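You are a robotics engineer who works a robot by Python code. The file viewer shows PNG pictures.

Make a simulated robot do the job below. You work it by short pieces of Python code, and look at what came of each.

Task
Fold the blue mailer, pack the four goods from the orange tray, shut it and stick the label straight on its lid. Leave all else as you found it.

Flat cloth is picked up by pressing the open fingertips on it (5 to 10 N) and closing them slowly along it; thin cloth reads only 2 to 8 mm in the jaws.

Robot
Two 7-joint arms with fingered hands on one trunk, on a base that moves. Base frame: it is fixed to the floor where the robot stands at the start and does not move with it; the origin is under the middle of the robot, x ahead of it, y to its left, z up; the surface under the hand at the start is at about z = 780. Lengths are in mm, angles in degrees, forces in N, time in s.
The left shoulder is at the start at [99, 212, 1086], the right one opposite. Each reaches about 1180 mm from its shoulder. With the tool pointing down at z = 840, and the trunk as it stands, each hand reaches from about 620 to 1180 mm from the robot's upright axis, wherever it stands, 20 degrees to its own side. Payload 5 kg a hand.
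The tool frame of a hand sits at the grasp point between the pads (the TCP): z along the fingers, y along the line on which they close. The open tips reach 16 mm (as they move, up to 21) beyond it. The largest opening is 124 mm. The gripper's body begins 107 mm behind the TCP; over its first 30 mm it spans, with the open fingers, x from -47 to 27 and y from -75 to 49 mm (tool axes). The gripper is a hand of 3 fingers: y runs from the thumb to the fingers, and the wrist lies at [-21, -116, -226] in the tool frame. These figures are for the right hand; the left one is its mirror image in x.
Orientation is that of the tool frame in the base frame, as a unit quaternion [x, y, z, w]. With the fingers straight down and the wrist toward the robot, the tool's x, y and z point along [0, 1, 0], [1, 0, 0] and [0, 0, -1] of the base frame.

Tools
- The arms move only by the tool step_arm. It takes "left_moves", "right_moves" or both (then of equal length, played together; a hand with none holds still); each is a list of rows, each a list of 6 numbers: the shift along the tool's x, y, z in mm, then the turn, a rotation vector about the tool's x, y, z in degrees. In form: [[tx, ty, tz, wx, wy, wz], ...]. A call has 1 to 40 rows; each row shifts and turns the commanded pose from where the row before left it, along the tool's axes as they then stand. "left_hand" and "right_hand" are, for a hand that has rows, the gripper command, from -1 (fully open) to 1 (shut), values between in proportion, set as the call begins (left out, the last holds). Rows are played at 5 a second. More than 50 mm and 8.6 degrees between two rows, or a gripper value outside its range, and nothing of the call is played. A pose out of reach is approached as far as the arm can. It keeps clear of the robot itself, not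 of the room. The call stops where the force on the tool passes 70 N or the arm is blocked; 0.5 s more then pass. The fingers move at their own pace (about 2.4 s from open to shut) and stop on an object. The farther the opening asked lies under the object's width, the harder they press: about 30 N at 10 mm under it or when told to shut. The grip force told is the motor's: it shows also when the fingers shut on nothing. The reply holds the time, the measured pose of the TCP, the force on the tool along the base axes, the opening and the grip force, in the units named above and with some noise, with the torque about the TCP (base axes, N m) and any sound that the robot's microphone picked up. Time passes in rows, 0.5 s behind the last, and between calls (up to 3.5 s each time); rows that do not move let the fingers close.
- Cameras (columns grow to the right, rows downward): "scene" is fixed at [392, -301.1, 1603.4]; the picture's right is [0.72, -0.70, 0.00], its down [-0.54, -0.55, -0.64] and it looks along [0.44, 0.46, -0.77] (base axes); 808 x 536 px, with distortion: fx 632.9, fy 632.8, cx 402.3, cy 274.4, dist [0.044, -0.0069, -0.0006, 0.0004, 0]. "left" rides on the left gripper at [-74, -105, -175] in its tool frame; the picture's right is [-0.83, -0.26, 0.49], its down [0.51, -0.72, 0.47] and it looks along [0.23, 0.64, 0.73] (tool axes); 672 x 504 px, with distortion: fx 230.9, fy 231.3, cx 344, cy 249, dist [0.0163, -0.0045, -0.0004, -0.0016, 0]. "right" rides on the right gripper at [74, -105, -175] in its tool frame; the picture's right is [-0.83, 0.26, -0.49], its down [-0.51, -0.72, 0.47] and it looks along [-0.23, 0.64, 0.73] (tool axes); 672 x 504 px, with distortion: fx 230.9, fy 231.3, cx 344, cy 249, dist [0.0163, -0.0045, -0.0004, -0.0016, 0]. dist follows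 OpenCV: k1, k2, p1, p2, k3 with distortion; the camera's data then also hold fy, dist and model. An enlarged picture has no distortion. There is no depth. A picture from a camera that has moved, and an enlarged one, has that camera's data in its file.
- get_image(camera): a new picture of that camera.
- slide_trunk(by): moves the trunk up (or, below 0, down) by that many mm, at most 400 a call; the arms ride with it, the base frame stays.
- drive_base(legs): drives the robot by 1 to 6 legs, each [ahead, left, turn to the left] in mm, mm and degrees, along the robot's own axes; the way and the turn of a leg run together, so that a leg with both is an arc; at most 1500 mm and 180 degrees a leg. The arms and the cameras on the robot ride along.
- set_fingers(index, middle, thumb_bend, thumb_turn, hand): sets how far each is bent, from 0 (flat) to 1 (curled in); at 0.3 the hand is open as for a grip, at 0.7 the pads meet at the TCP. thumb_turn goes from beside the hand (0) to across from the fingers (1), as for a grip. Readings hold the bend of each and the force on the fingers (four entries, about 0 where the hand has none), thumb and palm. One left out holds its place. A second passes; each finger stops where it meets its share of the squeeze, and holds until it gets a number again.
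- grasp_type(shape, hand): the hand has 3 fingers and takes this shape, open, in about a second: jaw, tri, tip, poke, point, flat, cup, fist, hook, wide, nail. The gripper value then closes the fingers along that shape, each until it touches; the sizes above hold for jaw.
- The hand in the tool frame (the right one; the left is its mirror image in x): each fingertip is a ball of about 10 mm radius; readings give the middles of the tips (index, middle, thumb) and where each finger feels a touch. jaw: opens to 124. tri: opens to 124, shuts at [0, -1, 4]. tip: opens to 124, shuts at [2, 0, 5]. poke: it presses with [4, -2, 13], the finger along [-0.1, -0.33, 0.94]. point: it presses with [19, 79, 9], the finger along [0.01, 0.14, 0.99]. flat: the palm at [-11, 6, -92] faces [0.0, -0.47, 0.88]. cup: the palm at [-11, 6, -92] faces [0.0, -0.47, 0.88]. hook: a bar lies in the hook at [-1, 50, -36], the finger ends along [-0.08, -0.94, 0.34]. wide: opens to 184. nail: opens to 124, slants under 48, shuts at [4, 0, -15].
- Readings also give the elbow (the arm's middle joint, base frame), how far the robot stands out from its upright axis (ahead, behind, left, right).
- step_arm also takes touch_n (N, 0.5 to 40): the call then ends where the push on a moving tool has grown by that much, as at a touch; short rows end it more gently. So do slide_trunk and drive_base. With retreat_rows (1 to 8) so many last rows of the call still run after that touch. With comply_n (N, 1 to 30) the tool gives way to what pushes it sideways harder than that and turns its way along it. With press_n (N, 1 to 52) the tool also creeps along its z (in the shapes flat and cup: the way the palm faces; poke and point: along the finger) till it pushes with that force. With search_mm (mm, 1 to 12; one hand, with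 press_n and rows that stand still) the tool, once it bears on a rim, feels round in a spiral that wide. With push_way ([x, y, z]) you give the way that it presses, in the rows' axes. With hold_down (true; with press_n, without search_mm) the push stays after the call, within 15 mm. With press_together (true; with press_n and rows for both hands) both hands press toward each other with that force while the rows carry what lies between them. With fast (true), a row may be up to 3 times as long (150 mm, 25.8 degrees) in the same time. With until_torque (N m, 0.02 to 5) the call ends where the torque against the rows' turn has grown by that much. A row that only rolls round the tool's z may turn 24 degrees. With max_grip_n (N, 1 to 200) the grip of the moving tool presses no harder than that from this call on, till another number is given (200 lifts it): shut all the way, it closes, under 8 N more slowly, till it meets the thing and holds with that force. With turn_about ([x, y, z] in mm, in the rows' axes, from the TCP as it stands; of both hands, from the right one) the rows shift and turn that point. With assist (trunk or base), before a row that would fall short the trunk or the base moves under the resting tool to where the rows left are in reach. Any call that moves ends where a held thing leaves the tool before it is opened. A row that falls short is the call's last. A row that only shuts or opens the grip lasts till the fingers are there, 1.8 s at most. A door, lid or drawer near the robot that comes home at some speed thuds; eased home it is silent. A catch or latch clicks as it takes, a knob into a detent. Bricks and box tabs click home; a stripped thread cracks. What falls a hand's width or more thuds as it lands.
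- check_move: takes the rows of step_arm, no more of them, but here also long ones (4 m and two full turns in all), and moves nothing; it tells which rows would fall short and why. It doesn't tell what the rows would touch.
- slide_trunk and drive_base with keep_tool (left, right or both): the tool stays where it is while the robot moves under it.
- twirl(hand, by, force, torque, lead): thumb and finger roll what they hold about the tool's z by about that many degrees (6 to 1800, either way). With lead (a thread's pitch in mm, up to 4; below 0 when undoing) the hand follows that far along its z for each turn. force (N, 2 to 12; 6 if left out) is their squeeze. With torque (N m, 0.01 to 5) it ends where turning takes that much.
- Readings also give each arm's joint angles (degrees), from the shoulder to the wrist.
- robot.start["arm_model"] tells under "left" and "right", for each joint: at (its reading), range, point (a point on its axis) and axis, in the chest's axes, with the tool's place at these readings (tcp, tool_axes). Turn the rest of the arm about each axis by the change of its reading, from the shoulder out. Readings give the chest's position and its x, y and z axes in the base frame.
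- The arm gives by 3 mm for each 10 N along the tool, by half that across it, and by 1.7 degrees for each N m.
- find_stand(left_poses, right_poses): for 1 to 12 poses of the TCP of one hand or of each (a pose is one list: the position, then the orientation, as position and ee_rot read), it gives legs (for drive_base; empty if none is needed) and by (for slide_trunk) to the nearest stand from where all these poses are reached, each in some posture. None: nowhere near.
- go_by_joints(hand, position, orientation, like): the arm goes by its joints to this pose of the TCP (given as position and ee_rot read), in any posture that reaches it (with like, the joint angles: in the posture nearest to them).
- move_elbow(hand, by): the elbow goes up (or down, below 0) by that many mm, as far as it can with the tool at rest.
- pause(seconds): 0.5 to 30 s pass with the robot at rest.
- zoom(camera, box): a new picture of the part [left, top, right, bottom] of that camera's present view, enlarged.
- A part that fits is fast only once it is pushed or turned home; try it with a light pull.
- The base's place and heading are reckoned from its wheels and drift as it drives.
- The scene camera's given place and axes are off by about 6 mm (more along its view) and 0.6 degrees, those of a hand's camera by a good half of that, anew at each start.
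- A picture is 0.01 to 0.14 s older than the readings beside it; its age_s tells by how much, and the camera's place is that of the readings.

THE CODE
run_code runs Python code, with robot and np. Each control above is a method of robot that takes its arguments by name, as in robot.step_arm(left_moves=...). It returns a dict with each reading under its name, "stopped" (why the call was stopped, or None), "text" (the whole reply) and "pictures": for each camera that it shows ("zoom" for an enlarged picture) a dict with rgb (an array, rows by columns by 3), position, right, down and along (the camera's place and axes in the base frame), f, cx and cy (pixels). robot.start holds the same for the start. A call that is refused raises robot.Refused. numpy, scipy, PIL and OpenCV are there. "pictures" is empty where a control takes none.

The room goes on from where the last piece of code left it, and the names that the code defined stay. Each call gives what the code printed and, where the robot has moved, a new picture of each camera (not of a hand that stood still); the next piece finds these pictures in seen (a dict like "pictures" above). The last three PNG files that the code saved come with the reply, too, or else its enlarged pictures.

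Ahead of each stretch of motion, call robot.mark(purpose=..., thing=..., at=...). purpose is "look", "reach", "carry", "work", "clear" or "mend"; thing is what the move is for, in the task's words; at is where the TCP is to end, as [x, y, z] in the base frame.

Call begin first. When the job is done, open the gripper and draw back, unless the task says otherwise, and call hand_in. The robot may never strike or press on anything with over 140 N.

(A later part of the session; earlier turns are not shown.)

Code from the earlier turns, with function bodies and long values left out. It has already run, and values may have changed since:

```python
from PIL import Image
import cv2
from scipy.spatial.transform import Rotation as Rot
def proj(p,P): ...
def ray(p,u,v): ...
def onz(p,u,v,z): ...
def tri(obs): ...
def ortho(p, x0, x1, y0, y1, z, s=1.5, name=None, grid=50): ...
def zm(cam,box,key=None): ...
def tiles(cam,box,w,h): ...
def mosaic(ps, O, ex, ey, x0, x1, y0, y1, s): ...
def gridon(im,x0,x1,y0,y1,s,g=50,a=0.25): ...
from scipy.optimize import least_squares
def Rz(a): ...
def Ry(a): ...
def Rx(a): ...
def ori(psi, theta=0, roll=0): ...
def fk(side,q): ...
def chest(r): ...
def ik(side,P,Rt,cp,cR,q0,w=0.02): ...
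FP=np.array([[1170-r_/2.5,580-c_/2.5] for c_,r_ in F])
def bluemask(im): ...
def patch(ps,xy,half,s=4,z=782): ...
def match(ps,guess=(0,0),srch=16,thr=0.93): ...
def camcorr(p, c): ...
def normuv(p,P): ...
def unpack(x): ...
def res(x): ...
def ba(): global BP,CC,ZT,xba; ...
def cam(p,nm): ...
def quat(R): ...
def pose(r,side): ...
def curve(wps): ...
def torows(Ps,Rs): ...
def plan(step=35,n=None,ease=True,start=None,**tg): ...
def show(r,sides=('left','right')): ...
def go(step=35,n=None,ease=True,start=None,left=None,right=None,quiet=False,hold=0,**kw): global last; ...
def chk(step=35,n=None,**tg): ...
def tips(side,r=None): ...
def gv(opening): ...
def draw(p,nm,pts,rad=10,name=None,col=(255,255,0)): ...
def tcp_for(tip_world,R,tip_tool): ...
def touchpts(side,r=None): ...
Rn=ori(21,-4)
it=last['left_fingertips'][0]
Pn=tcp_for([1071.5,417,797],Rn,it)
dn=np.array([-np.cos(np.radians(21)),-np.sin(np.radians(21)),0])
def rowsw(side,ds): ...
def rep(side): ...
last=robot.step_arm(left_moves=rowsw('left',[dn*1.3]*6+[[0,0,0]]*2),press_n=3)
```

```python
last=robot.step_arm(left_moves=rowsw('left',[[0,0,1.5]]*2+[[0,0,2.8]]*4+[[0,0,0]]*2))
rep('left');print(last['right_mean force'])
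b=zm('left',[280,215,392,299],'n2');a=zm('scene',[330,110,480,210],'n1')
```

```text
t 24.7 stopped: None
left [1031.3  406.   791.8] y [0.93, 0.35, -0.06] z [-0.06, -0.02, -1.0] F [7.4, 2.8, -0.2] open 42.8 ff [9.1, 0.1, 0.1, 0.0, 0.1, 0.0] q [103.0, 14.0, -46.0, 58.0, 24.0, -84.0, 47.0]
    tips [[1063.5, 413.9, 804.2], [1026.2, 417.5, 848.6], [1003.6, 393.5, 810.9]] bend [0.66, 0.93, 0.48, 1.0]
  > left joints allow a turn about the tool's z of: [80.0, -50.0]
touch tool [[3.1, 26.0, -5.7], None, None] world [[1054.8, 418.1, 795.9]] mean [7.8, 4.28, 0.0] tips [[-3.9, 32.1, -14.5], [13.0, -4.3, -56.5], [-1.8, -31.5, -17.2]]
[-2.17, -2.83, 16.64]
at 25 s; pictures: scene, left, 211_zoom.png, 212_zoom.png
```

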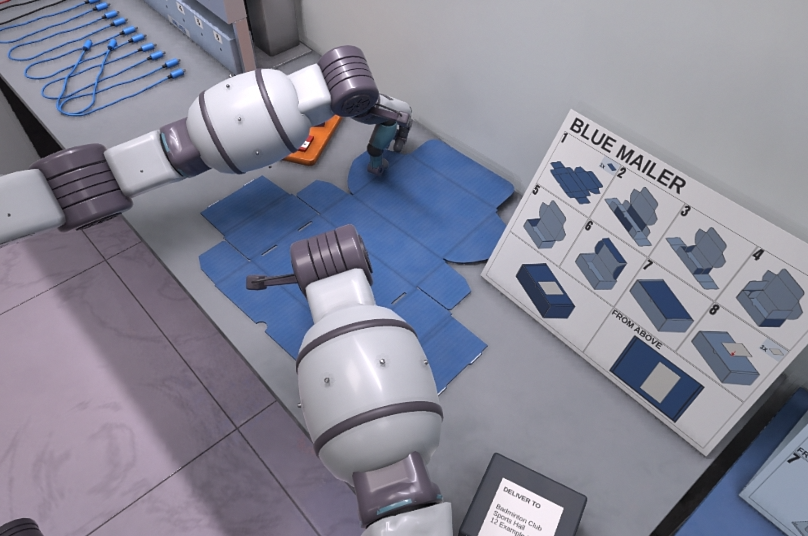

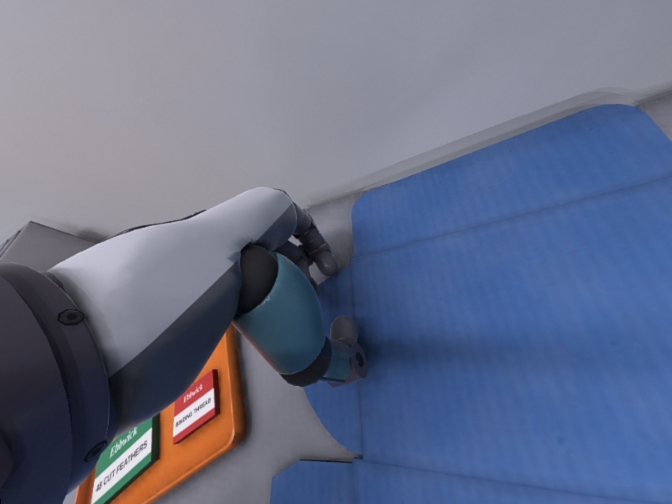

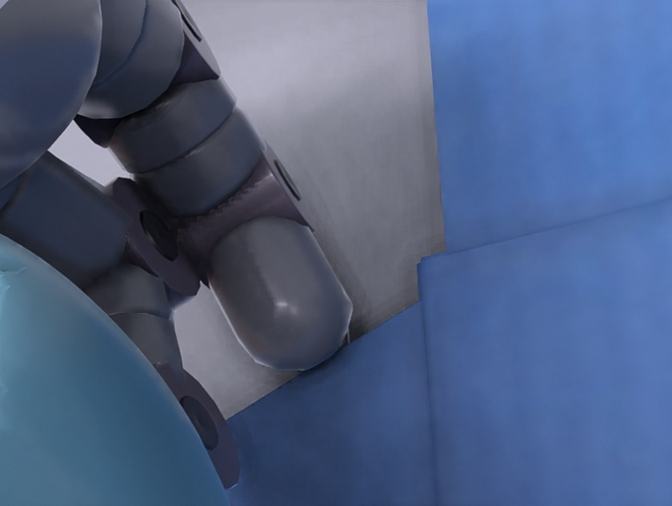

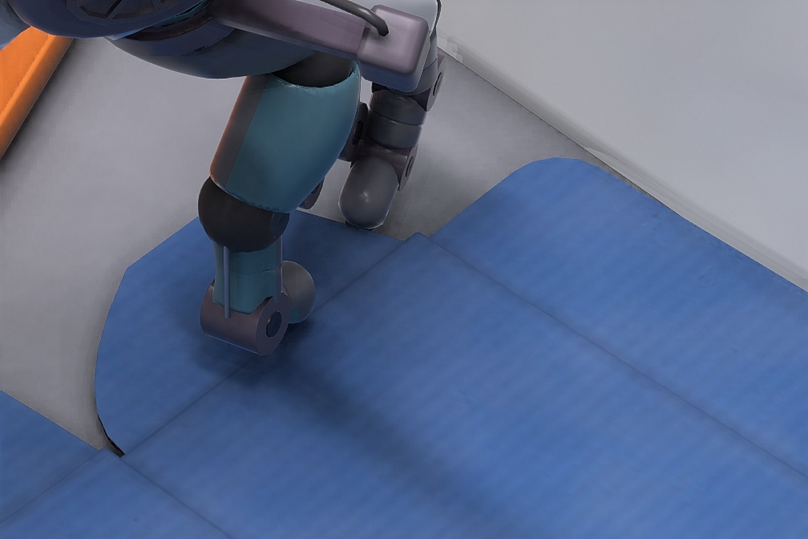

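```python
Aff=np.linalg.lstsq(np.c_[FP,np.ones(len(FP))],BP,rcond=None)[0]
def m2w(c_,r_): return np.r_[1170-r_/2.5,580-c_/2.5,1]@Aff
C0=(BP[12]+BP[13]+BP[14]+BP[15])/4
vv=(BP[5]+BP[6]-BP[21]-(BP[21]+BP[6]-BP[5])*1.0);vv=BP[5]-BP[21]+BP[4]-BP[20]+BP[7]-BP[22]
yaw0=np.degrees(np.arctan2(-vv[0],vv[1]));print(C0,yaw0)
def w2b(p): return (Rz(-yaw0)@np.r_[p-C0,0])[:2]
for nm,c_,r_ in [('front crease L',479,1171),('front crease R',1086,1154),('back crease L',468,786),('back crease R',1074,770),('side creaseL',468,1100),('side creaseR',1088,1000),('front top L',484,1357),('front top R',1091,1338),('ear top root',484,1353),('ear ch1',367,1348),('ear ch2',300,1317),('ear low',297,1192),('ear low2',306,1182),('ear root low',479,1177),('outer top f',280,1178),('outer top b',270,788),('rim f',280,1168),('rim2 f',265,1168),('inner end f',80,1165),('inner end b',69,811),('tab',69,1090),('tab0',75,1126),('tab1',74,1053),('slot',478,1040),('slot',490,1118),('lid crease L',464,598),('dust root',481,592),('dust c1',430,576),('dust c2',370,520),('dust c3',311,435),('dust c4',308,302),('dust c5',472,240),('dust crease',477,300),('lid corner',472,223),('tuck root',484,222),('tuck side',481,100),('tuck top',535,50),('notch',790,1323),('notch l',762,1350)]:
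    print(nm,w2b(m2w(c_,r_)))
```

```text
[774.1 273.5] 1.8835231462343058
front crease L [-77.4 119.2]
front crease R [ -76.9 -122.7]
back crease L [ 76.5 119.2]
back crease R [  76.6 -122.3]
side creaseL [-48.9 122.8]
side creaseR [ -15.4 -125.2]
front top L [-151.7  119.3]
front top R [-150.5 -122.6]
ear top root [-150.1  119.3]
ear ch1 [-146.9  165.8]
ear ch2 [-133.8  192.1]
ear low [-83.8 191.9]
ear low2 [-79.9 188.2]
ear root low [-79.8 119.3]
outer top f [-78.1 198.5]
outer top b [ 77.8 198. ]
rim f [-74.1 198.4]
rim2 f [-73.9 204.4]
inner end f [-70.8 278. ]
inner end b [ 70.7 278.3]
tab [-40.7 281.5]
tab0 [-55.2 279.5]
tab1 [-26.  279.1]
slot [-25.  118.1]
slot [-56.3 114.2]
lid crease L [151.7 118.6]
dust root [153.9 111.8]
dust c1 [160.8 131.9]
dust c2 [183.8 155.1]
dust c3 [218.4 177.7]
dust c4 [271.5 177.3]
dust c5 [294.6 111.3]
dust crease [270.6 110. ]
lid corner [301.4 111.1]
tuck root [301.6 106.3]
tuck side [350.4 106.1]
tuck top [369.8  84.1]
notch [-141.3   -2.9]
notch l [-151.8    8.6]
at 25 s; pictures: none, as the robot has not moved
```

```python
def Tm(R=np.eye(3),t=(0,0,0)):
    M=np.eye(4);M[:3,:3]=R;M[:3,3]=t;return M
def hinge(par,at,heading,ang):
    # child frame: x outward from the crease, z = inner face normal
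    return par@Tm(t=(at[0],at[1],0))@Tm(Rz(heading))@Tm(Ry(-ang))
BX=dict(x=774.1,y=271.9,yaw=1.88,front=0,back=0,lid=0,tuck=0,dL=0,dR=0,eFL=0,eFR=0,eBL=0,eBR=0,oL=0,oR=0,r1L=0,r2L=0,r1R=0,r2R=0)
def mir(poly): return [(a,-b) for a,b in poly]
def boxmodel(b):
    B=Tm(Rz(b['yaw']),(b['x'],b['y'],781.5));M={}
    M['base']=(B,[(-76.8,-124),(76.8,-124),(76.8,124),(-76.8,124)])
    Fw=hinge(B,(-76.8,0),180,b['front']);M['front']=(Fw,[(0,-120.8),(74.3,-120.8),(74.3,-11),(64.5,-5),(64.5,5),(74.3,11),(74.3,120.8),(0,120.8)])
    Bw=hinge(B,(76.8,0),0,b['back']);M['back']=(Bw,[(0,-120.8),(75,-120.8),(75,120.8),(0,120.8)])
    ear=[(0,3),(69,3),(72.7,7),(72.7,57),(46.5,70),(0,73.3)]
    M['eBL']=(hinge(Bw,(0,120.8),90,b['eBL']),mir(ear));M['eBR']=(hinge(Bw,(0,-120.8),-90,b['eBR']),ear)
    M['eFR']=(hinge(Fw,(0,120.8),90,b['eFR']),mir(ear));M['eFL']=(hinge(Fw,(0,-120.8),-90,b['eFL']),ear)
    Ld=hinge(Bw,(75,0),0,b['lid']);M['lid']=(Ld,[(0,-112.7),(149.7,-112.7),(149.7,112.7),(0,112.7)])
    M['tuck']=(hinge(Ld,(149.7,0),0,b['tuck']),[(0,-107.8),(49,-107.8),(62,-101.5),(68.3,-87),(68.3,87),(62,101.5),(49,107.8),(0,107.8)])
    du=[(0,2),(10,3.5),(21.8,9),(45,32),(67.4,66.6),(67.3,119.7),(0,143.2)]
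    M['dL']=(hinge(Ld,(0,111.7),90,b['dL']),mir(du));M['dR']=(hinge(Ld,(0,-111.7),-90,b['dR']),du)
    for s,sg in (('L',1),('R',-1)):
        O=hinge(B,(0,124*sg),90*sg,b['o'+s]);M['o'+s]=(O,[(0,-77),(75.8,-78),(75.8,78),(0,77)])
        R1=hinge(O,(75.8,0),0,b['r1'+s]);M['rim'+s]=(R1,[(0,-74),(6.2,-74),(6.2,74),(0,74)])
        M['i'+s]=(hinge(R1,(6.2,0),0,b['r2'+s]),[(0,-74),(73.7,-70.7),(73.7,-55),(76.7,-53),(76.7,-28),(73.7,-26),(73.7,26),(76.7,28),(76.7,53),(73.7,55),(73.7,70.7),(0,74)])
    return M
def ppt(b,name,a,c,h=0): return (boxmodel(b)[name][0]@np.array([a,c,h,1.]))[:3]
def overlay(p,nm,b,name=None,only=None,h=1.5,scale=1):
    q=cam(p,nm);im=np.ascontiguousarray(p['rgb']).copy()
    if scale!=1: im=cv2.resize(im,None,fx=scale,fy=scale,interpolation=cv2.INTER_CUBIC)
    for k,(T,poly) in boxmodel(b).items():
        if only and k not in only: continue
        for i in range(len(poly)):
            a=np.array(poly[i]);c=np.array(poly[(i+1)%len(poly)])
            L=np.array([np.r_[a+(c-a)*t,h,1] for t in np.linspace(0,1,8)])@T.T
            uv=(proj(q,L[:,:3])+0.5)*scale-0.5
            if np.abs(uv).max()<5000: cv2.polylines(im,[np.round(uv*16).astype(np.int32)],False,(255,255,0),1,cv2.LINE_AA,4)
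    if name: Image.fromarray(im).save(name)
    return im
b=dict(BX,back=3.8)
overlay(zm('scene',[185,130,535,420]),'scene',b,'a.png')
overlay(robot.get_image(camera='right')['pictures']['right'],'right',b,'b.png',scale=2);
```

```text
at 25 s; pictures: a.png, b.png
```

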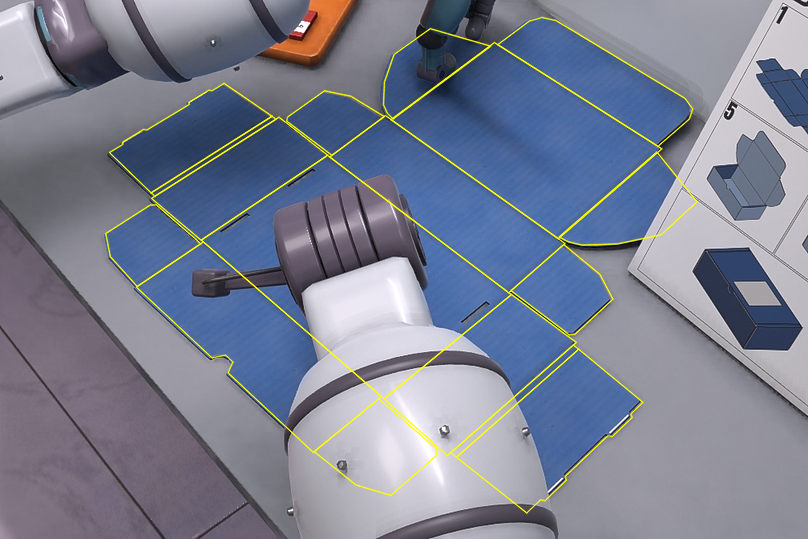

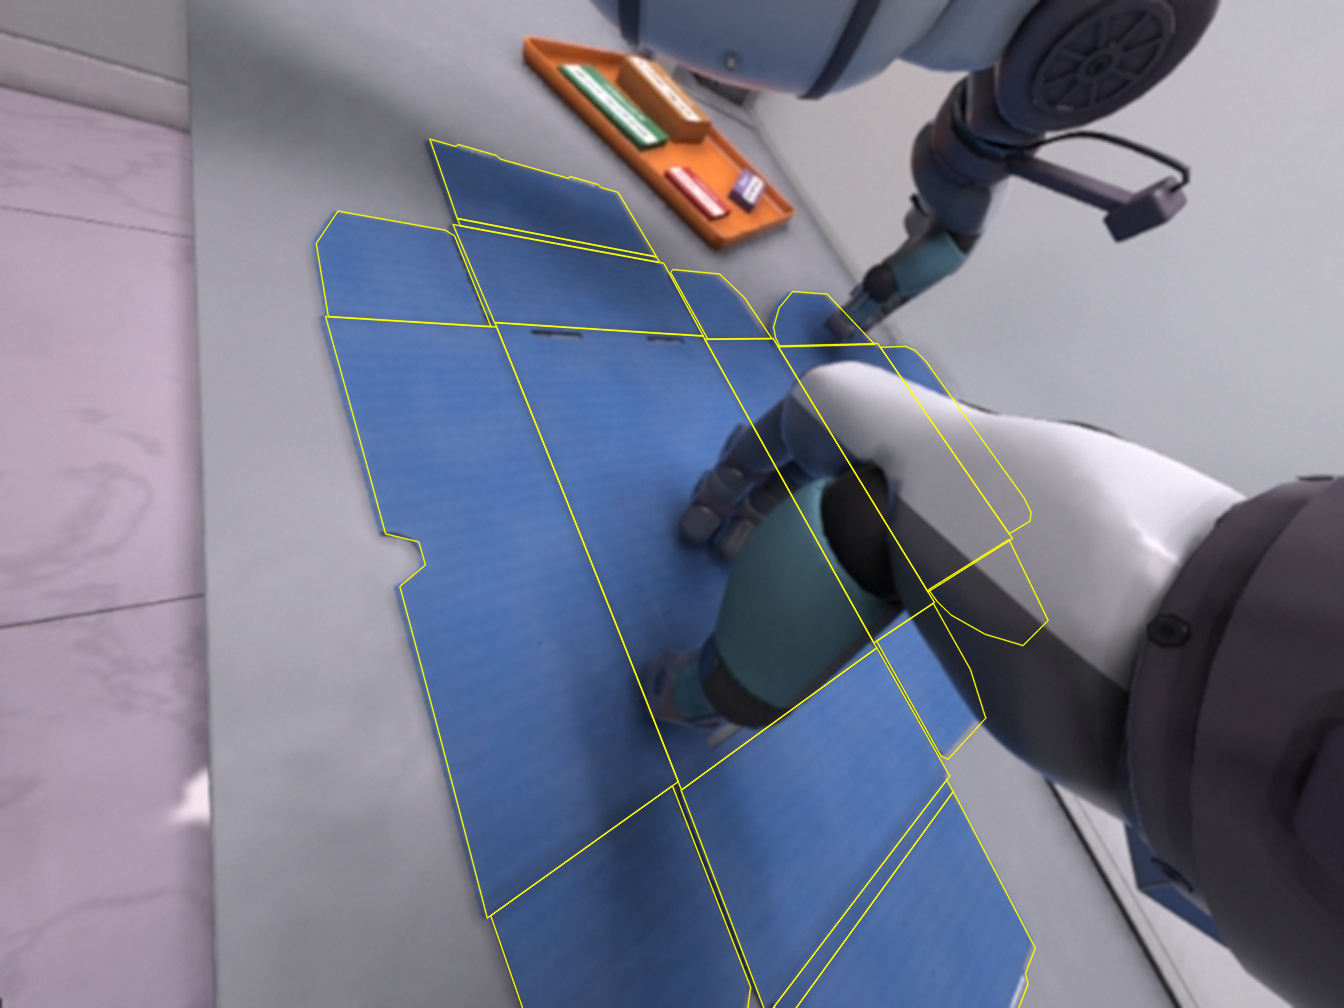

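```python
def axisrot(p0,ax,deg):
    R=Rot.from_rotvec(np.array(ax,float)/np.linalg.norm(ax)*np.radians(deg)).as_matrix()
    return lambda P:p0+R@(np.array(P)-p0)
def bdir(b): 
    R=Rz(b['yaw']);return R[:,0],R[:,1]
def bpt(b,u,v,z): return np.array([b['x'],b['y'],0])+Rz(b['yaw'])@np.array([u,v,0])+[0,0,z]
def binv(b,P): return Rz(-b['yaw'])@(np.array(P)-[b['x'],b['y'],0])
def follow(side,poses,hold=0,**kw):
    global last
    P,R=pose(last,side)
    rows=torows([P]+[p[0] for p in poses],[R]+[p[1] for p in poses])+[[0]*6]*hold
    last=robot.step_arm(**{side+'_moves':rows},**kw);return last
ct=np.array([-3.5,26,-5.5])
def back_state():
    P,R=pose(last,'left');c=binv(BX,P+R@ct);return np.degrees(np.arctan2(c[2]-781.5,c[0]-76.8)),np.hypot(c[0]-76.8,c[2]-781.5),c[1]
def back_ori(g): 
    t=np.clip((g-4)/80,0,1);return ori(21-16*t,-4+10*np.clip((g-4)/40,0,1),-15*t)
def back_arc(g1,n,dr=0,pn=3):
    g0,r0,v0=back_state();ps=[]
    for t in np.linspace(0,1,n+1)[1:]:
        g=g0+(g1-g0)*t;rr=r0+dr*t;R=back_ori(g)
        ps.append((bpt(BX,76.8+rr*np.cos(np.radians(g)),v0,781.5+rr*np.sin(np.radians(g)))-R@ct,R))
    gm=np.radians((g0+g1)/2);w=-(bdir(BX)[0]*np.cos(gm)+np.array([0,0,np.sin(gm)]))
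    robot.mark(purpose='work',thing='blue mailer',at=ps[-1][0].tolist())
    kw=dict(press_n=pn,push_way=(back_ori((g0+g1)/2).T@w).tolist()) if pn else {}
    follow('left',ps,hold=2,**kw);rep('left');print(back_state())
print(back_state())
back_arc(30,12,pn=3.5)
b=zm('left',[280,215,392,299],'n2')
overlay(zm('scene',[270,20,570,320]),'scene',dict(BX,back=30),'a.png');
```

```text
(np.float64(3.8331963435027907), np.float64(211.17011130069636), np.float64(130.69036360089672))
t 28.0 stopped: None
left [1000.3  406.8  879.9] y [0.96, 0.28, 0.04] z [0.06, -0.08, -1.0] F [-0.1, -1.2, 0.7] open 42.6 ff [0.1, 0.1, 0.0, 0.1, 0.0, 0.0] q [101.0, 19.0, -42.0, 75.0, 26.0, -87.0, 47.0]
    tips [[1029.6, 412.7, 896.4], [989.0, 422.3, 934.8], [969.5, 397.5, 895.9]] bend [0.67, 0.93, 0.48, 1.0]
  > left joints allow a turn about the tool's z of: [110.0, -90.0]
touch tool None world [] mean [-0.2, 0.18, -0.26] tips [[-3.9, 30.4, -15.0], [13.0, -4.3, -56.5], [-1.8, -31.5, -17.2]]
(np.float64(30.395868806366277), np.float64(207.97109980231062), np.float64(130.91893427168583))
at 28 s; pictures: scene, left, a.png
```

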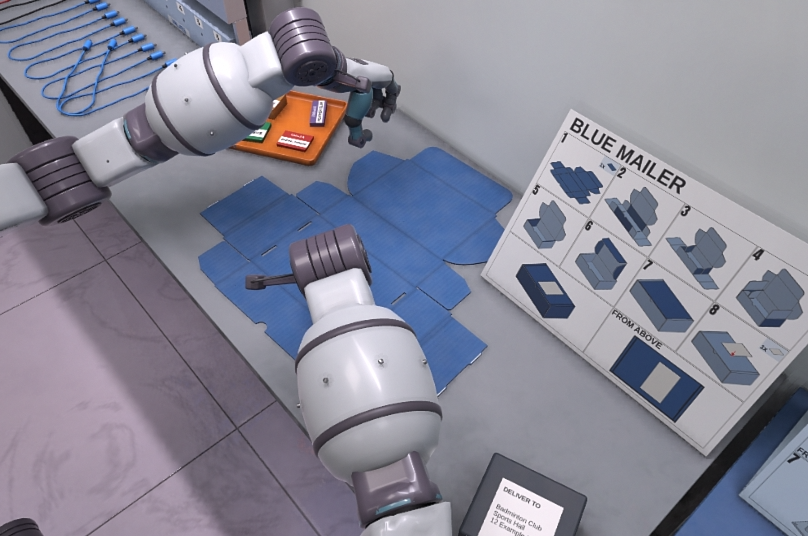

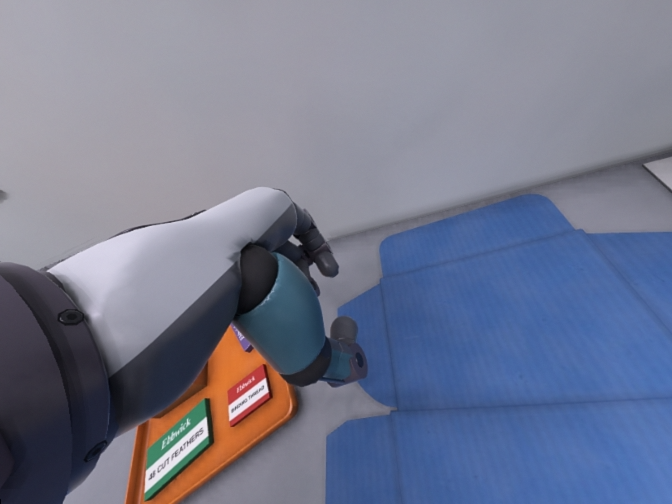

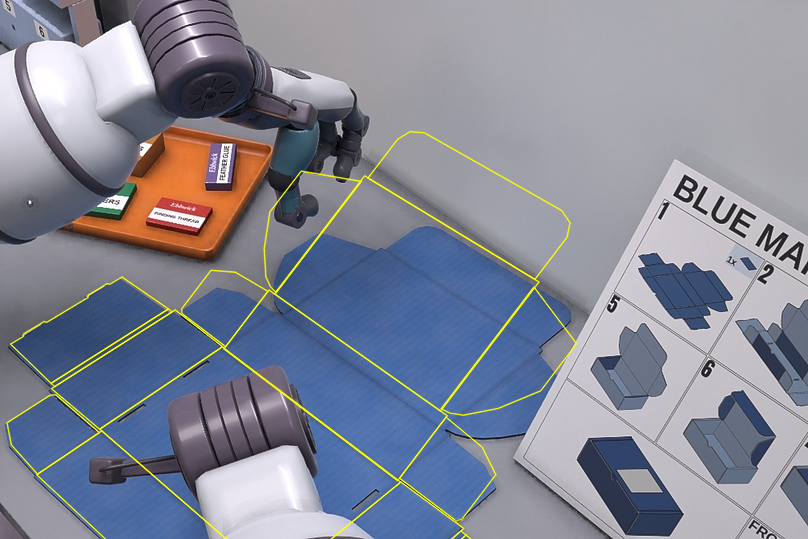

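```python
def bluesoft(im):
    f=im.astype(np.float32);r_,g_,b_=f[...,0],f[...,1],f[...,2]
    s=(b_-r_)/(b_+10);h=(b_-g_)/(b_+10)
    return np.clip((s-0.2)/0.15,0,1)*np.clip((h-0.13)/0.08,0,1)
def edgepts(b,ds=8,h=1.5):
    out=[]
    for k,(T,poly) in boxmodel(b).items():
        for i in range(len(poly)):
            a=np.array(poly[i],float);c=np.array(poly[(i+1)%len(poly)],float);L=np.linalg.norm(c-a);n=max(1,int(L/ds))
            for t in (np.arange(n)+.5)/n:
                p=a+(c-a)*t;d=(c-a)/L
                out.append((T@np.r_[p,h,1])[:3]);out.append((T@np.r_[p+d,h,1])[:3])
    return np.array(out).reshape(-1,2,3)
def silh(q,b,shape):
    m=np.zeros(shape[:2],np.uint8)
    for k,(T,poly) in boxmodel(b).items():
        L=[]
        for i in range(len(poly)):
            a=np.array(poly[i],float);c=np.array(poly[(i+1)%len(poly)],float)
            L+=[np.r_[a+(c-a)*t,1.5,1] for t in np.linspace(0,1,5)]
        uv=proj(q,(np.array(L)@T.T)[:,:3])
        if np.abs(uv).max()<9000: cv2.fillPoly(m,[np.round(uv*16).astype(np.int32)],1,cv2.LINE_8,4)
    return m
from scipy.ndimage import map_coordinates
def fit(pics,b,keys,ranges=(14,7,4,3),verbose=True):
    b=dict(b);qs=[(cam(p,nm),bluesoft(p['rgb'])) for p,nm in pics]
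    for rg in ranges:
        E=edgepts(b);obs=[]
        for q,m in qs:
            S=silh(q,b,m.shape).astype(np.float32);u0=proj(q,E[:,0]);u1=proj(q,E[:,1]);d=u1-u0;d/=np.linalg.norm(d,axis=1)[:,None]+1e-9;nn=np.stack([-d[:,1],d[:,0]],1)
            sc=q['f']/np.maximum((E[:,0]-q['position'])@q['along'],1)
            smp=lambda I,U:map_coordinates(I,[U[...,1],U[...,0]],order=1,cval=-9)
            sa=smp(S,u0+nn*3);sb=smp(S,u0-nn*3);ok=(np.abs(sa-sb)>0.9)&(sa>=0)&(sb>=0);nn=nn*np.sign(sb-sa)[:,None]
            idx=[];tg=[]
            for i in np.where(ok)[0]:
                R_=max(3,rg*sc[i]);ts=np.arange(-R_-3,R_+3.1,0.5);v=smp(m,u0[i]+ts[:,None]*nn[i])
                if v.min()<0: continue
                cr=[j for j in range(5,len(v)-6) if v[j]>=0.5>v[j+1] and v[j-4]>0.7 and v[j+5]<0.3]
                if len(cr)!=1: continue
                j=cr[0];idx.append(i);tg.append(u0[i]+nn[i]*(ts[j]+0.5*(v[j]-0.5)/(v[j]-v[j+1])))
            if idx: obs.append((q,np.array(idx),np.array(tg),nn[idx],sc[idx]))
        x0=np.array([b[k] for k in keys],float)
        def f(x):
            E=edgepts(dict(b,**dict(zip(keys,x))))[:,0]
            return np.concatenate([((proj(q,E[i])-t)*n_).sum(1)/s for q,i,t,n_,s in obs]+[(x-x0)*0.03])
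        s=least_squares(f,x0,loss='cauchy',f_scale=max(0.8,rg/4),diff_step=None,x_scale=1.0);b.update(dict(zip(keys,s.x.tolist())))
    if verbose:
        J=s.jac;sd=np.sqrt(np.diag(np.linalg.pinv(J.T@J)))
        print({k:'%.1f±%.1f'%(b[k],e) for k,e in zip(keys,sd)},'n',len(s.fun),'med',np.median(np.abs(s.fun)).round(2))
    return b
def pic(nm): return robot.get_image(camera=nm)['pictures'][nm]
ps=[(zm('scene',[185,130,535,420]),'scene'),(zm('scene',[330,125,530,275]),'scene'),(zm('left',[300,170,672,504]),'left'),(zm('right',[130,50,480,504]),'right')]
b=fit(ps,BX,['x','y','yaw','back','lid','dL','tuck','dR'])
overlay(ps[1][0],'scene',b,'a.png');overlay(ps[2][0],'left',b,'b.png');
```

```text
{'x': '771.6±0.2', 'y': '272.5±0.2', 'yaw': '2.2±0.0', 'back': '0.4±0.3', 'lid': '-0.6±0.5', 'dL': '0.6±0.4', 'tuck': '1.3±0.6', 'dR': '-1.5±0.8'} n 539 med 0.45
at 28 s; pictures: a.png, b.png
```

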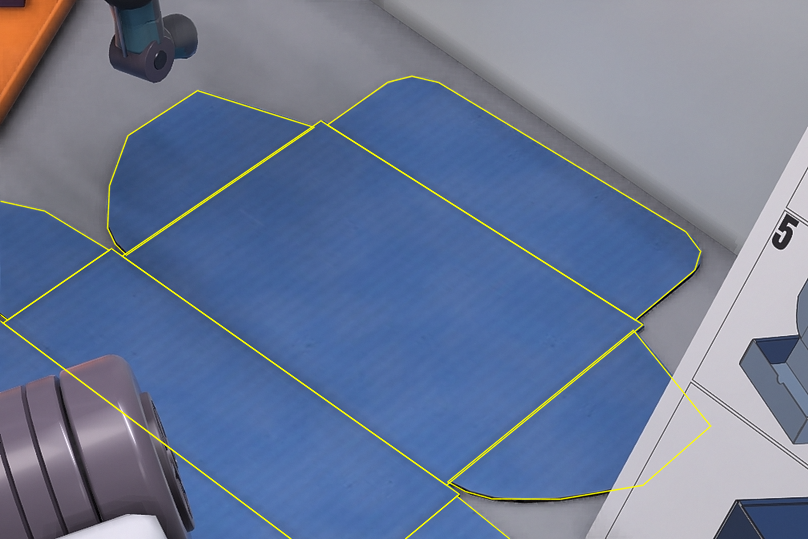

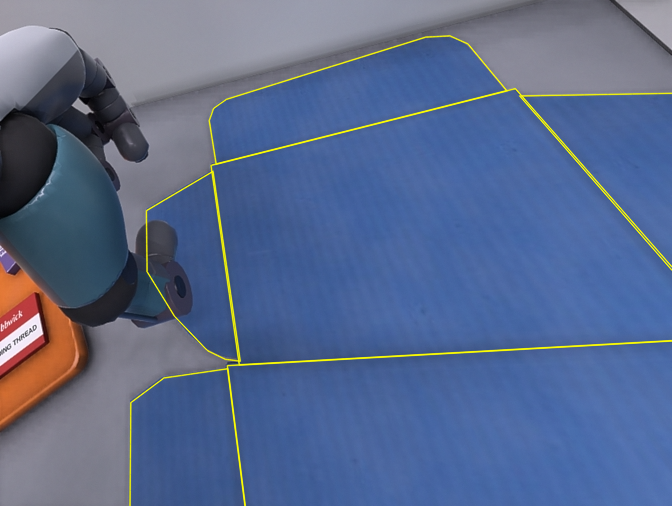

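```python
BX.update(x=b['x'],y=b['y'],yaw=b['yaw'])
im=mosaic([cam(zm('left',[300,170,672,504]),'left')],[0,0,780],[1,0,0],[0,1,0],1080,1220,150,480,3)
im2=mosaic([cam(zm('scene',[380,100,540,220]),'scene')],[0,0,780],[1,0,0],[0,1,0],1080,1220,150,480,3)
im3=mosaic([cam(zm('scene',[120,190,400,536]),'scene')],[0,0,780],[1,0,0],[0,1,0],540,660,150,480,3)
Image.fromarray(np.vstack([gridon(im,1080,1220,150,480,3,20),gridon(im2,1080,1220,150,480,3,20),gridon(im3,540,660,150,480,3,20)])).save('a.png')
```

```text
at 28 s; pictures: a.png
```

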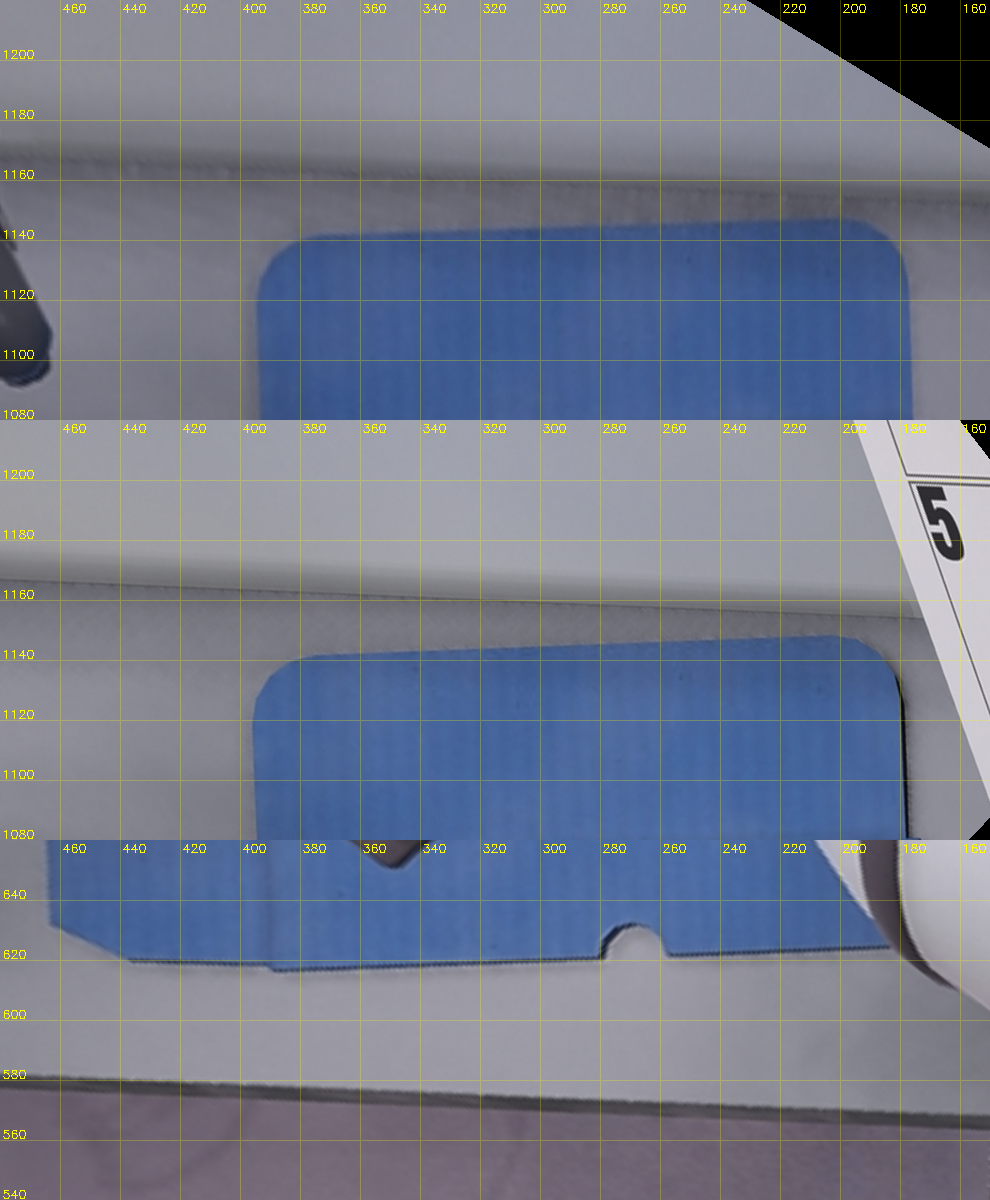

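```python
P,R=pose(last,'right')
robot.mark(purpose='work',thing='blue mailer',at=(P+[-62,0,0]).tolist())
last=robot.step_arm(right_moves=rowsw('right',[[-d,0,0] for d in (3,7,10,11,11,10,7,3)]+[[0,0,0]]*4),press_n=20,hold_down=True)
rep('right')
ps=[(zm('scene',[150,130,535,440]),'scene'),(zm('left',[300,170,672,504]),'left'),(zm('right',[130,50,480,504]),'right')]
b=fit(ps,dict(BX,x=BX['x']-61),['x','y','yaw'])
overlay(ps[0][0],'scene',b,'a.png');
```

```text
t 30.9 stopped: None
right [672.8 214.7 799.7] y [0.71, 0.71, 0.0] z [0.0, 0.0, -1.0] F [3.2, 0.1, 19.5] open 60.6 ff [5.4, 4.2, 0.0, 0.1, 10.1, 0.1] q [102.0, 49.0, -70.0, 121.0, 62.0, -65.0, 26.0]
    tips [[693.7, 246.3, 795.1], [712.3, 231.6, 794.6], [640.5, 186.9, 795.5]] bend [0.52, 0.5, 0.49, 0.99]
  > right joints allow a turn about the tool's z of: [130.0, -200.0]
touch tool [[13.5, 41.1, 15.4], [-11.0, 38.4, 15.7], [6.4, -47.7, 16.7]] world [[692.4, 253.4, 784.5], [707.8, 234.1, 784.1], [634.6, 185.6, 782.8]] mean [5.43, -0.11, 20.01] tips [[7.6, 37.1, 4.7], [-16.0, 39.9, 5.2], [3.1, -42.5, 4.0]]
{'x': '732.6±0.1', 'y': '270.5±0.2', 'yaw': '1.3±0.0'} n 442 med 0.63
at 31 s; pictures: scene, right, a.png
```

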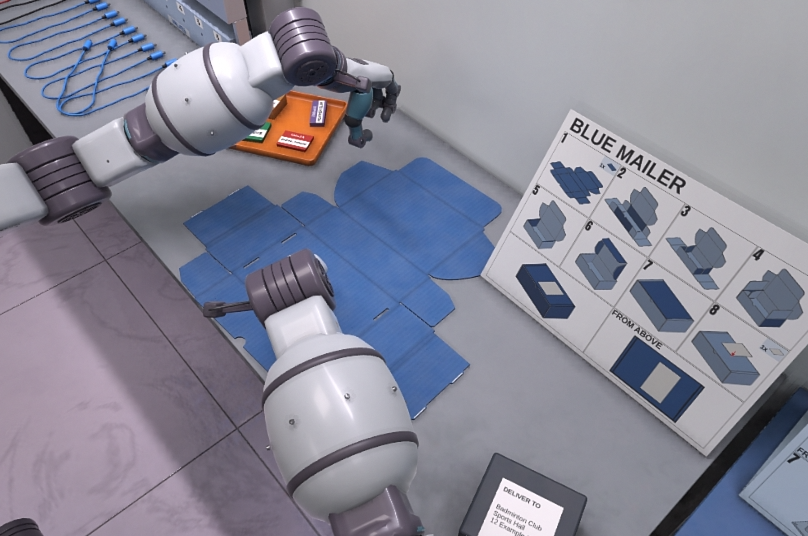

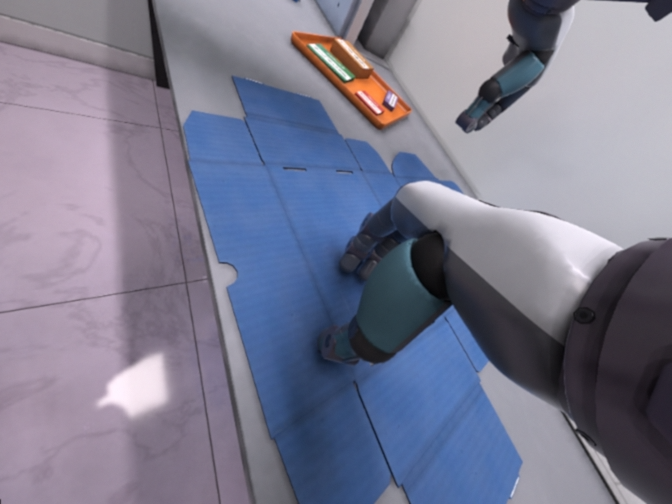

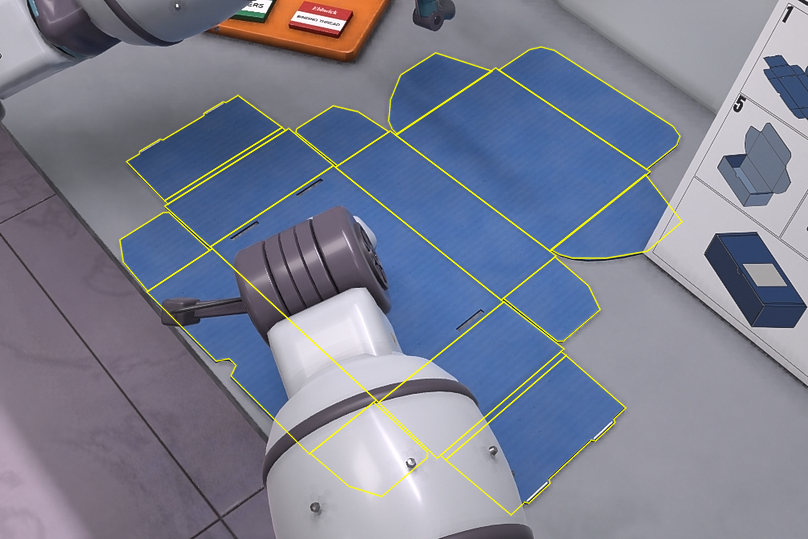

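```python
BX.update(x=b['x'],y=b['y'],yaw=b['yaw'])
P,R=pose(last,'right')
robot.mark(purpose='mend',thing='blue mailer',at=(P+[-18,3,0]).tolist())
last=robot.step_arm(right_moves=rowsw('right',[[0,0,5],[0,0,4],[3,1,0],[4,2,0],[0,0,0],[0,0,-3],[0,0,-3]]),right_hand=-1)
show(last,('right',))
last=robot.step_arm(right_moves=rowsw('right',[[0,0,0]]*3+[[-d,0,0] for d in (3,6,7,6,3)]+[[0,0,0]]*3),press_n=20,hold_down=True)
rep('right')
ps=[(zm('scene',[150,130,535,440]),'scene'),(zm('left',[300,170,672,504]),'left'),(zm('right',[130,50,480,504]),'right')]
b=fit(ps,dict(BX,x=BX['x']-22),['x','y','yaw'])
overlay(ps[0][0],'scene',b,'a.png');
```

```text
t 32.8 stopped: None
right [679.6 217.1 796. ] y [0.71, 0.71, 0.01] z [0.01, 0.01, -1.0] F [0.7, 1.0, 7.7] open 118.3 ff [0.1, 7.4, 0.0, 0.0, 0.6, 0.0] q [102.0, 48.0, -70.0, 121.0, 61.0, -64.0, 26.0]
    tips [[722.1, 273.9, 793.4], [743.5, 259.5, 793.3], [629.4, 165.6, 793.0]] bend [0.3, 0.29, 0.33, 0.97]
  > right joints allow a turn about the tool's z of: [130.0, -200.0]
t 35.2 stopped: None
right [657.7 218.1 796. ] y [0.71, 0.71, 0.03] z [0.03, 0.01, -1.0] F [7.3, -0.2, 20.6] open 116.8 ff [0.1, 14.5, 0.0, 0.1, 5.8, 0.0] q [101.0, 50.0, -70.0, 124.0, 59.0, -65.0, 28.0]
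    tips [[700.3, 274.9, 794.3], [720.0, 258.4, 794.6], [607.5, 166.6, 792.0]] bend [0.3, 0.3, 0.34, 0.98]
  > right joints allow a turn about the tool's z of: [130.0, -200.0]
touch tool [None, [-11.7, 75.5, 14.5], [0.5, -72.9, 11.4]] world [[719.7, 263.4, 783.9], [606.2, 167.0, 782.4]] mean [7.76, 0.02, 20.25] tips [[10.0, 70.2, 3.6], [-15.6, 72.5, 3.8], [-0.8, -72.0, 1.9]]
{'x': '715.8±0.1', 'y': '270.6±0.2', 'yaw': '1.1±0.0'} n 429 med 0.43
at 35 s; pictures: scene, right, a.png
```

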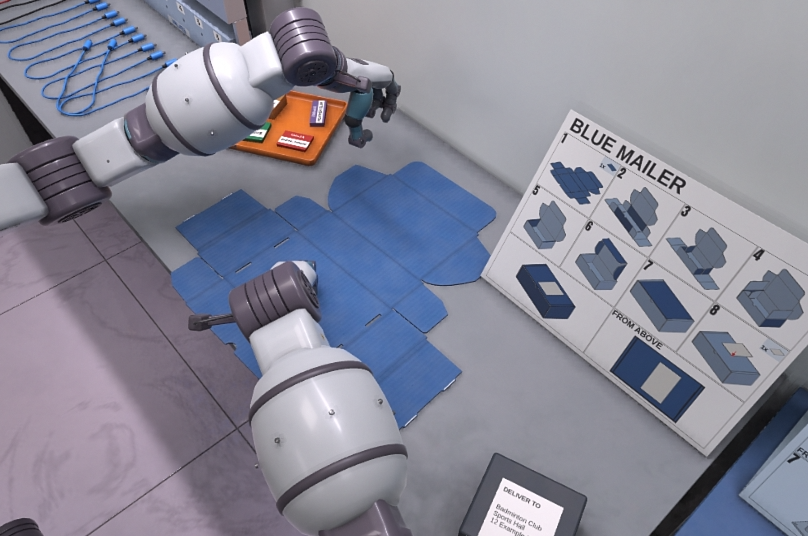

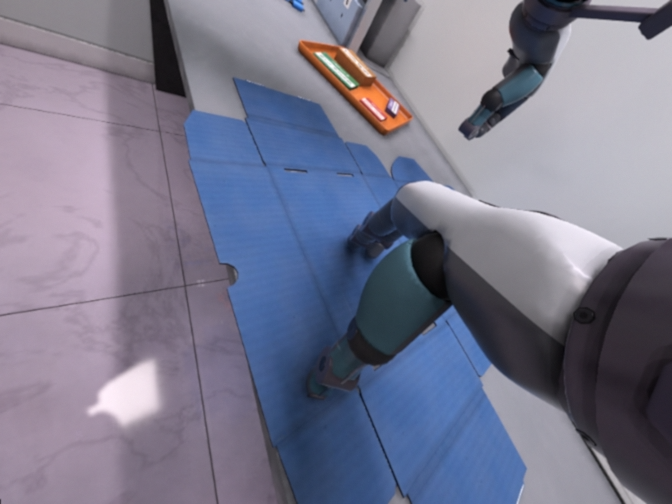

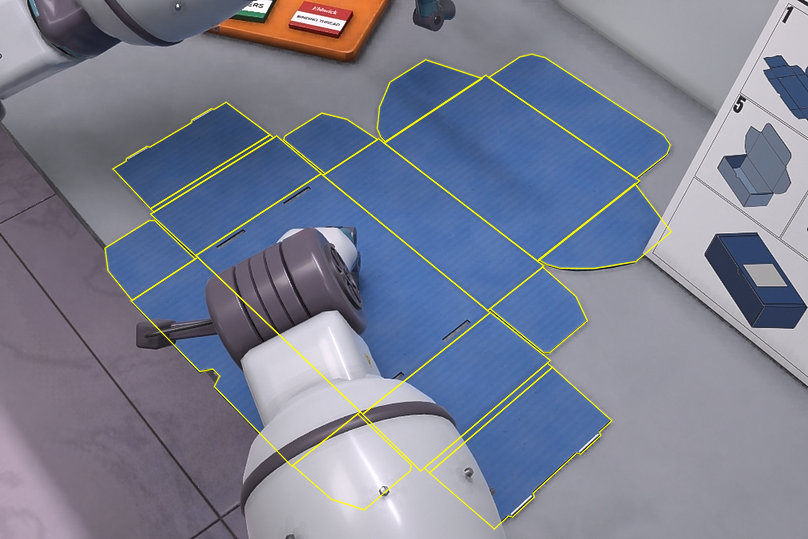

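```python
BX.update(x=b['x'],y=b['y'],yaw=b['yaw'])
Rn=ori(BX['yaw'],-4);it=np.array([-2.9,31.2,-15.0])
e=ppt(BX,'tuck',68.3,15);print(e)
Pn=tcp_for(np.r_[e[:2]+bdir(BX)[0][:2]*10,793],Rn,it)
robot.mark(purpose='mend',thing='blue mailer',at=Pn.tolist())
go(left=[(Pn+[-8,15,35],Rn),(Pn,Rn)],step=22,quiet=True);print(tips('left')[0])
dn=-bdir(BX)[0]
robot.mark(purpose='work',thing='blue mailer',at=(Pn+dn*12).tolist())
last=robot.step_arm(left_moves=rowsw('left',[[0,0,-0.5]]*2+[[0,0,0]]*2+[dn*1.6]*8+[[0,0,0]]*2),press_n=3)
rep('left');print(last['right_mean force'])
a=zm('left',[280,215,392,299],'n2');a=zm('scene',[390,120,490,200],'n1')
```

```text
[1085.2  292.5  781.5]
[1095.8  292.3  793.3]
t 41.5 stopped: None
left [1054.6  295.1  780.2] y [1.0, 0.02, -0.07] z [-0.07, -0.0, -1.0] F [11.3, 1.7, 2.6] open 46.4 ff [12.9, 0.0, 0.0, 0.0, 0.1, 0.0] q [106.0, 4.0, -45.0, 45.0, 28.0, -73.0, 29.0]
    tips [[1088.9, 293.1, 792.0], [1053.9, 308.1, 836.8], [1024.3, 292.8, 799.5]] bend [0.63, 0.93, 0.48, 1.0]
  > left joints allow a turn about the tool's z of: [50.0, -40.0]
touch tool [[0.8, 28.9, -3.8], None, None] world [[1083.7, 296.4, 782.1]] mean [8.74, 0.05, 2.91] tips [[-2.5, 33.4, -14.0], [13.0, -4.3, -56.5], [-1.8, -31.5, -17.2]]
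[-0.53, -0.52, 21.36]
at 42 s; pictures: scene, right, left, 240_zoom.png, 241_zoom.png
```

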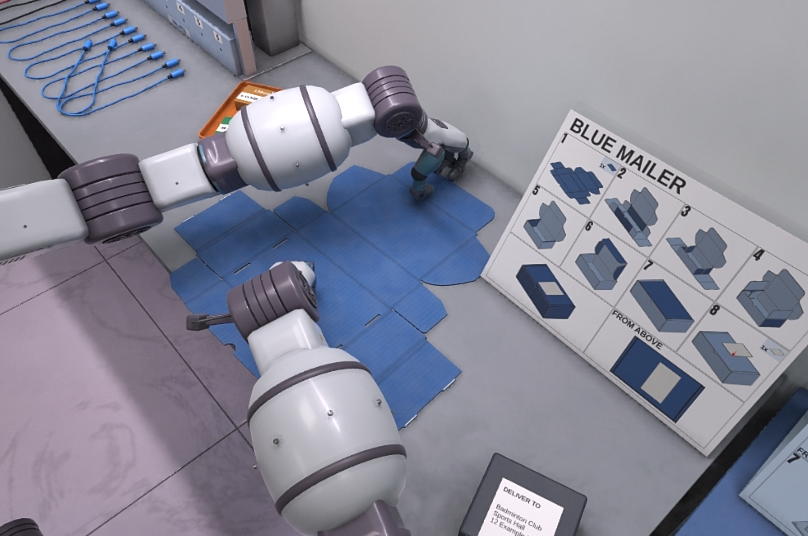

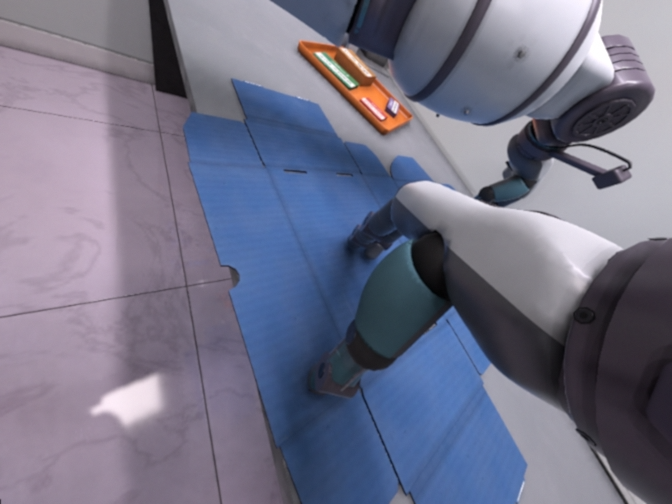

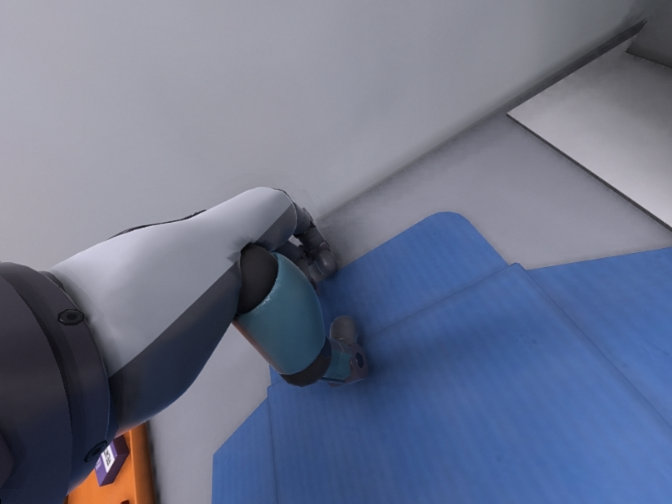

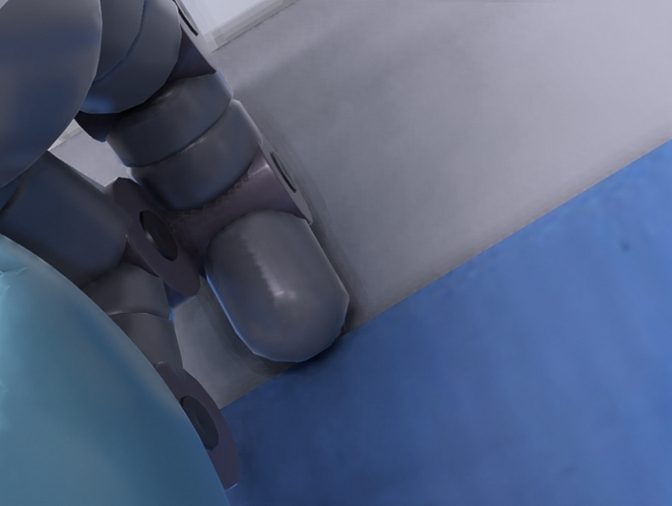

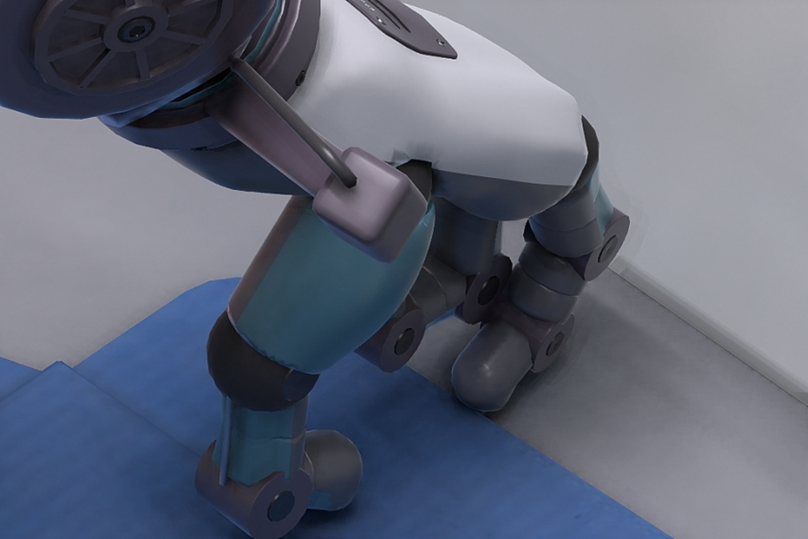

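```python
def arc_ds(r,g0,g1,n,out):
    gs=np.radians(np.linspace(g0,g1,n+1));P=[r*np.cos(g)*np.array(out)+[0,0,r*np.sin(g)] for g in gs]
    return [P[i+1]-P[i] for i in range(n)]
U,V=bdir(BX)
robot.mark(purpose='work',thing='blue mailer',at=(pose(last,'left')[0]+[-29,0,56]).tolist())
last=robot.step_arm(left_moves=rowsw('left',[[0,0,1.2]]+arc_ds(68.3,0,25,8,U)+[[0,0,0]]*3))
rep('left');print(last['right_mean force'])
a=zm('left',[280,215,392,299],'n2')
overlay(zm('scene',[360,100,520,240]),'scene',dict(BX,x=BX['x']-1.5,tuck=25),'a.png');
```

```text
t 44.5 stopped: None
left [1046.   294.1  808.1] y [1.0, 0.02, -0.06] z [-0.06, -0.0, -1.0] F [-0.2, 0.3, 0.3] open 42.3 ff [0.0, 0.1, 0.0, 0.0, 0.0, 0.1] q [106.0, 5.0, -44.0, 49.0, 28.0, -76.0, 30.0]
    tips [[1077.3, 290.9, 821.2], [1045.1, 307.1, 864.7], [1015.7, 291.8, 827.3]] bend [0.68, 0.93, 0.48, 1.0]
  > left joints allow a turn about the tool's z of: [50.0, -50.0]
touch tool None world [] mean [0.09, 0.01, -0.23] tips [[-3.7, 30.3, -15.1], [13.0, -4.3, -56.5], [-1.8, -31.5, -17.2]]
[-4.07, -1.94, 19.96]
at 45 s; pictures: scene, left, a.png
```

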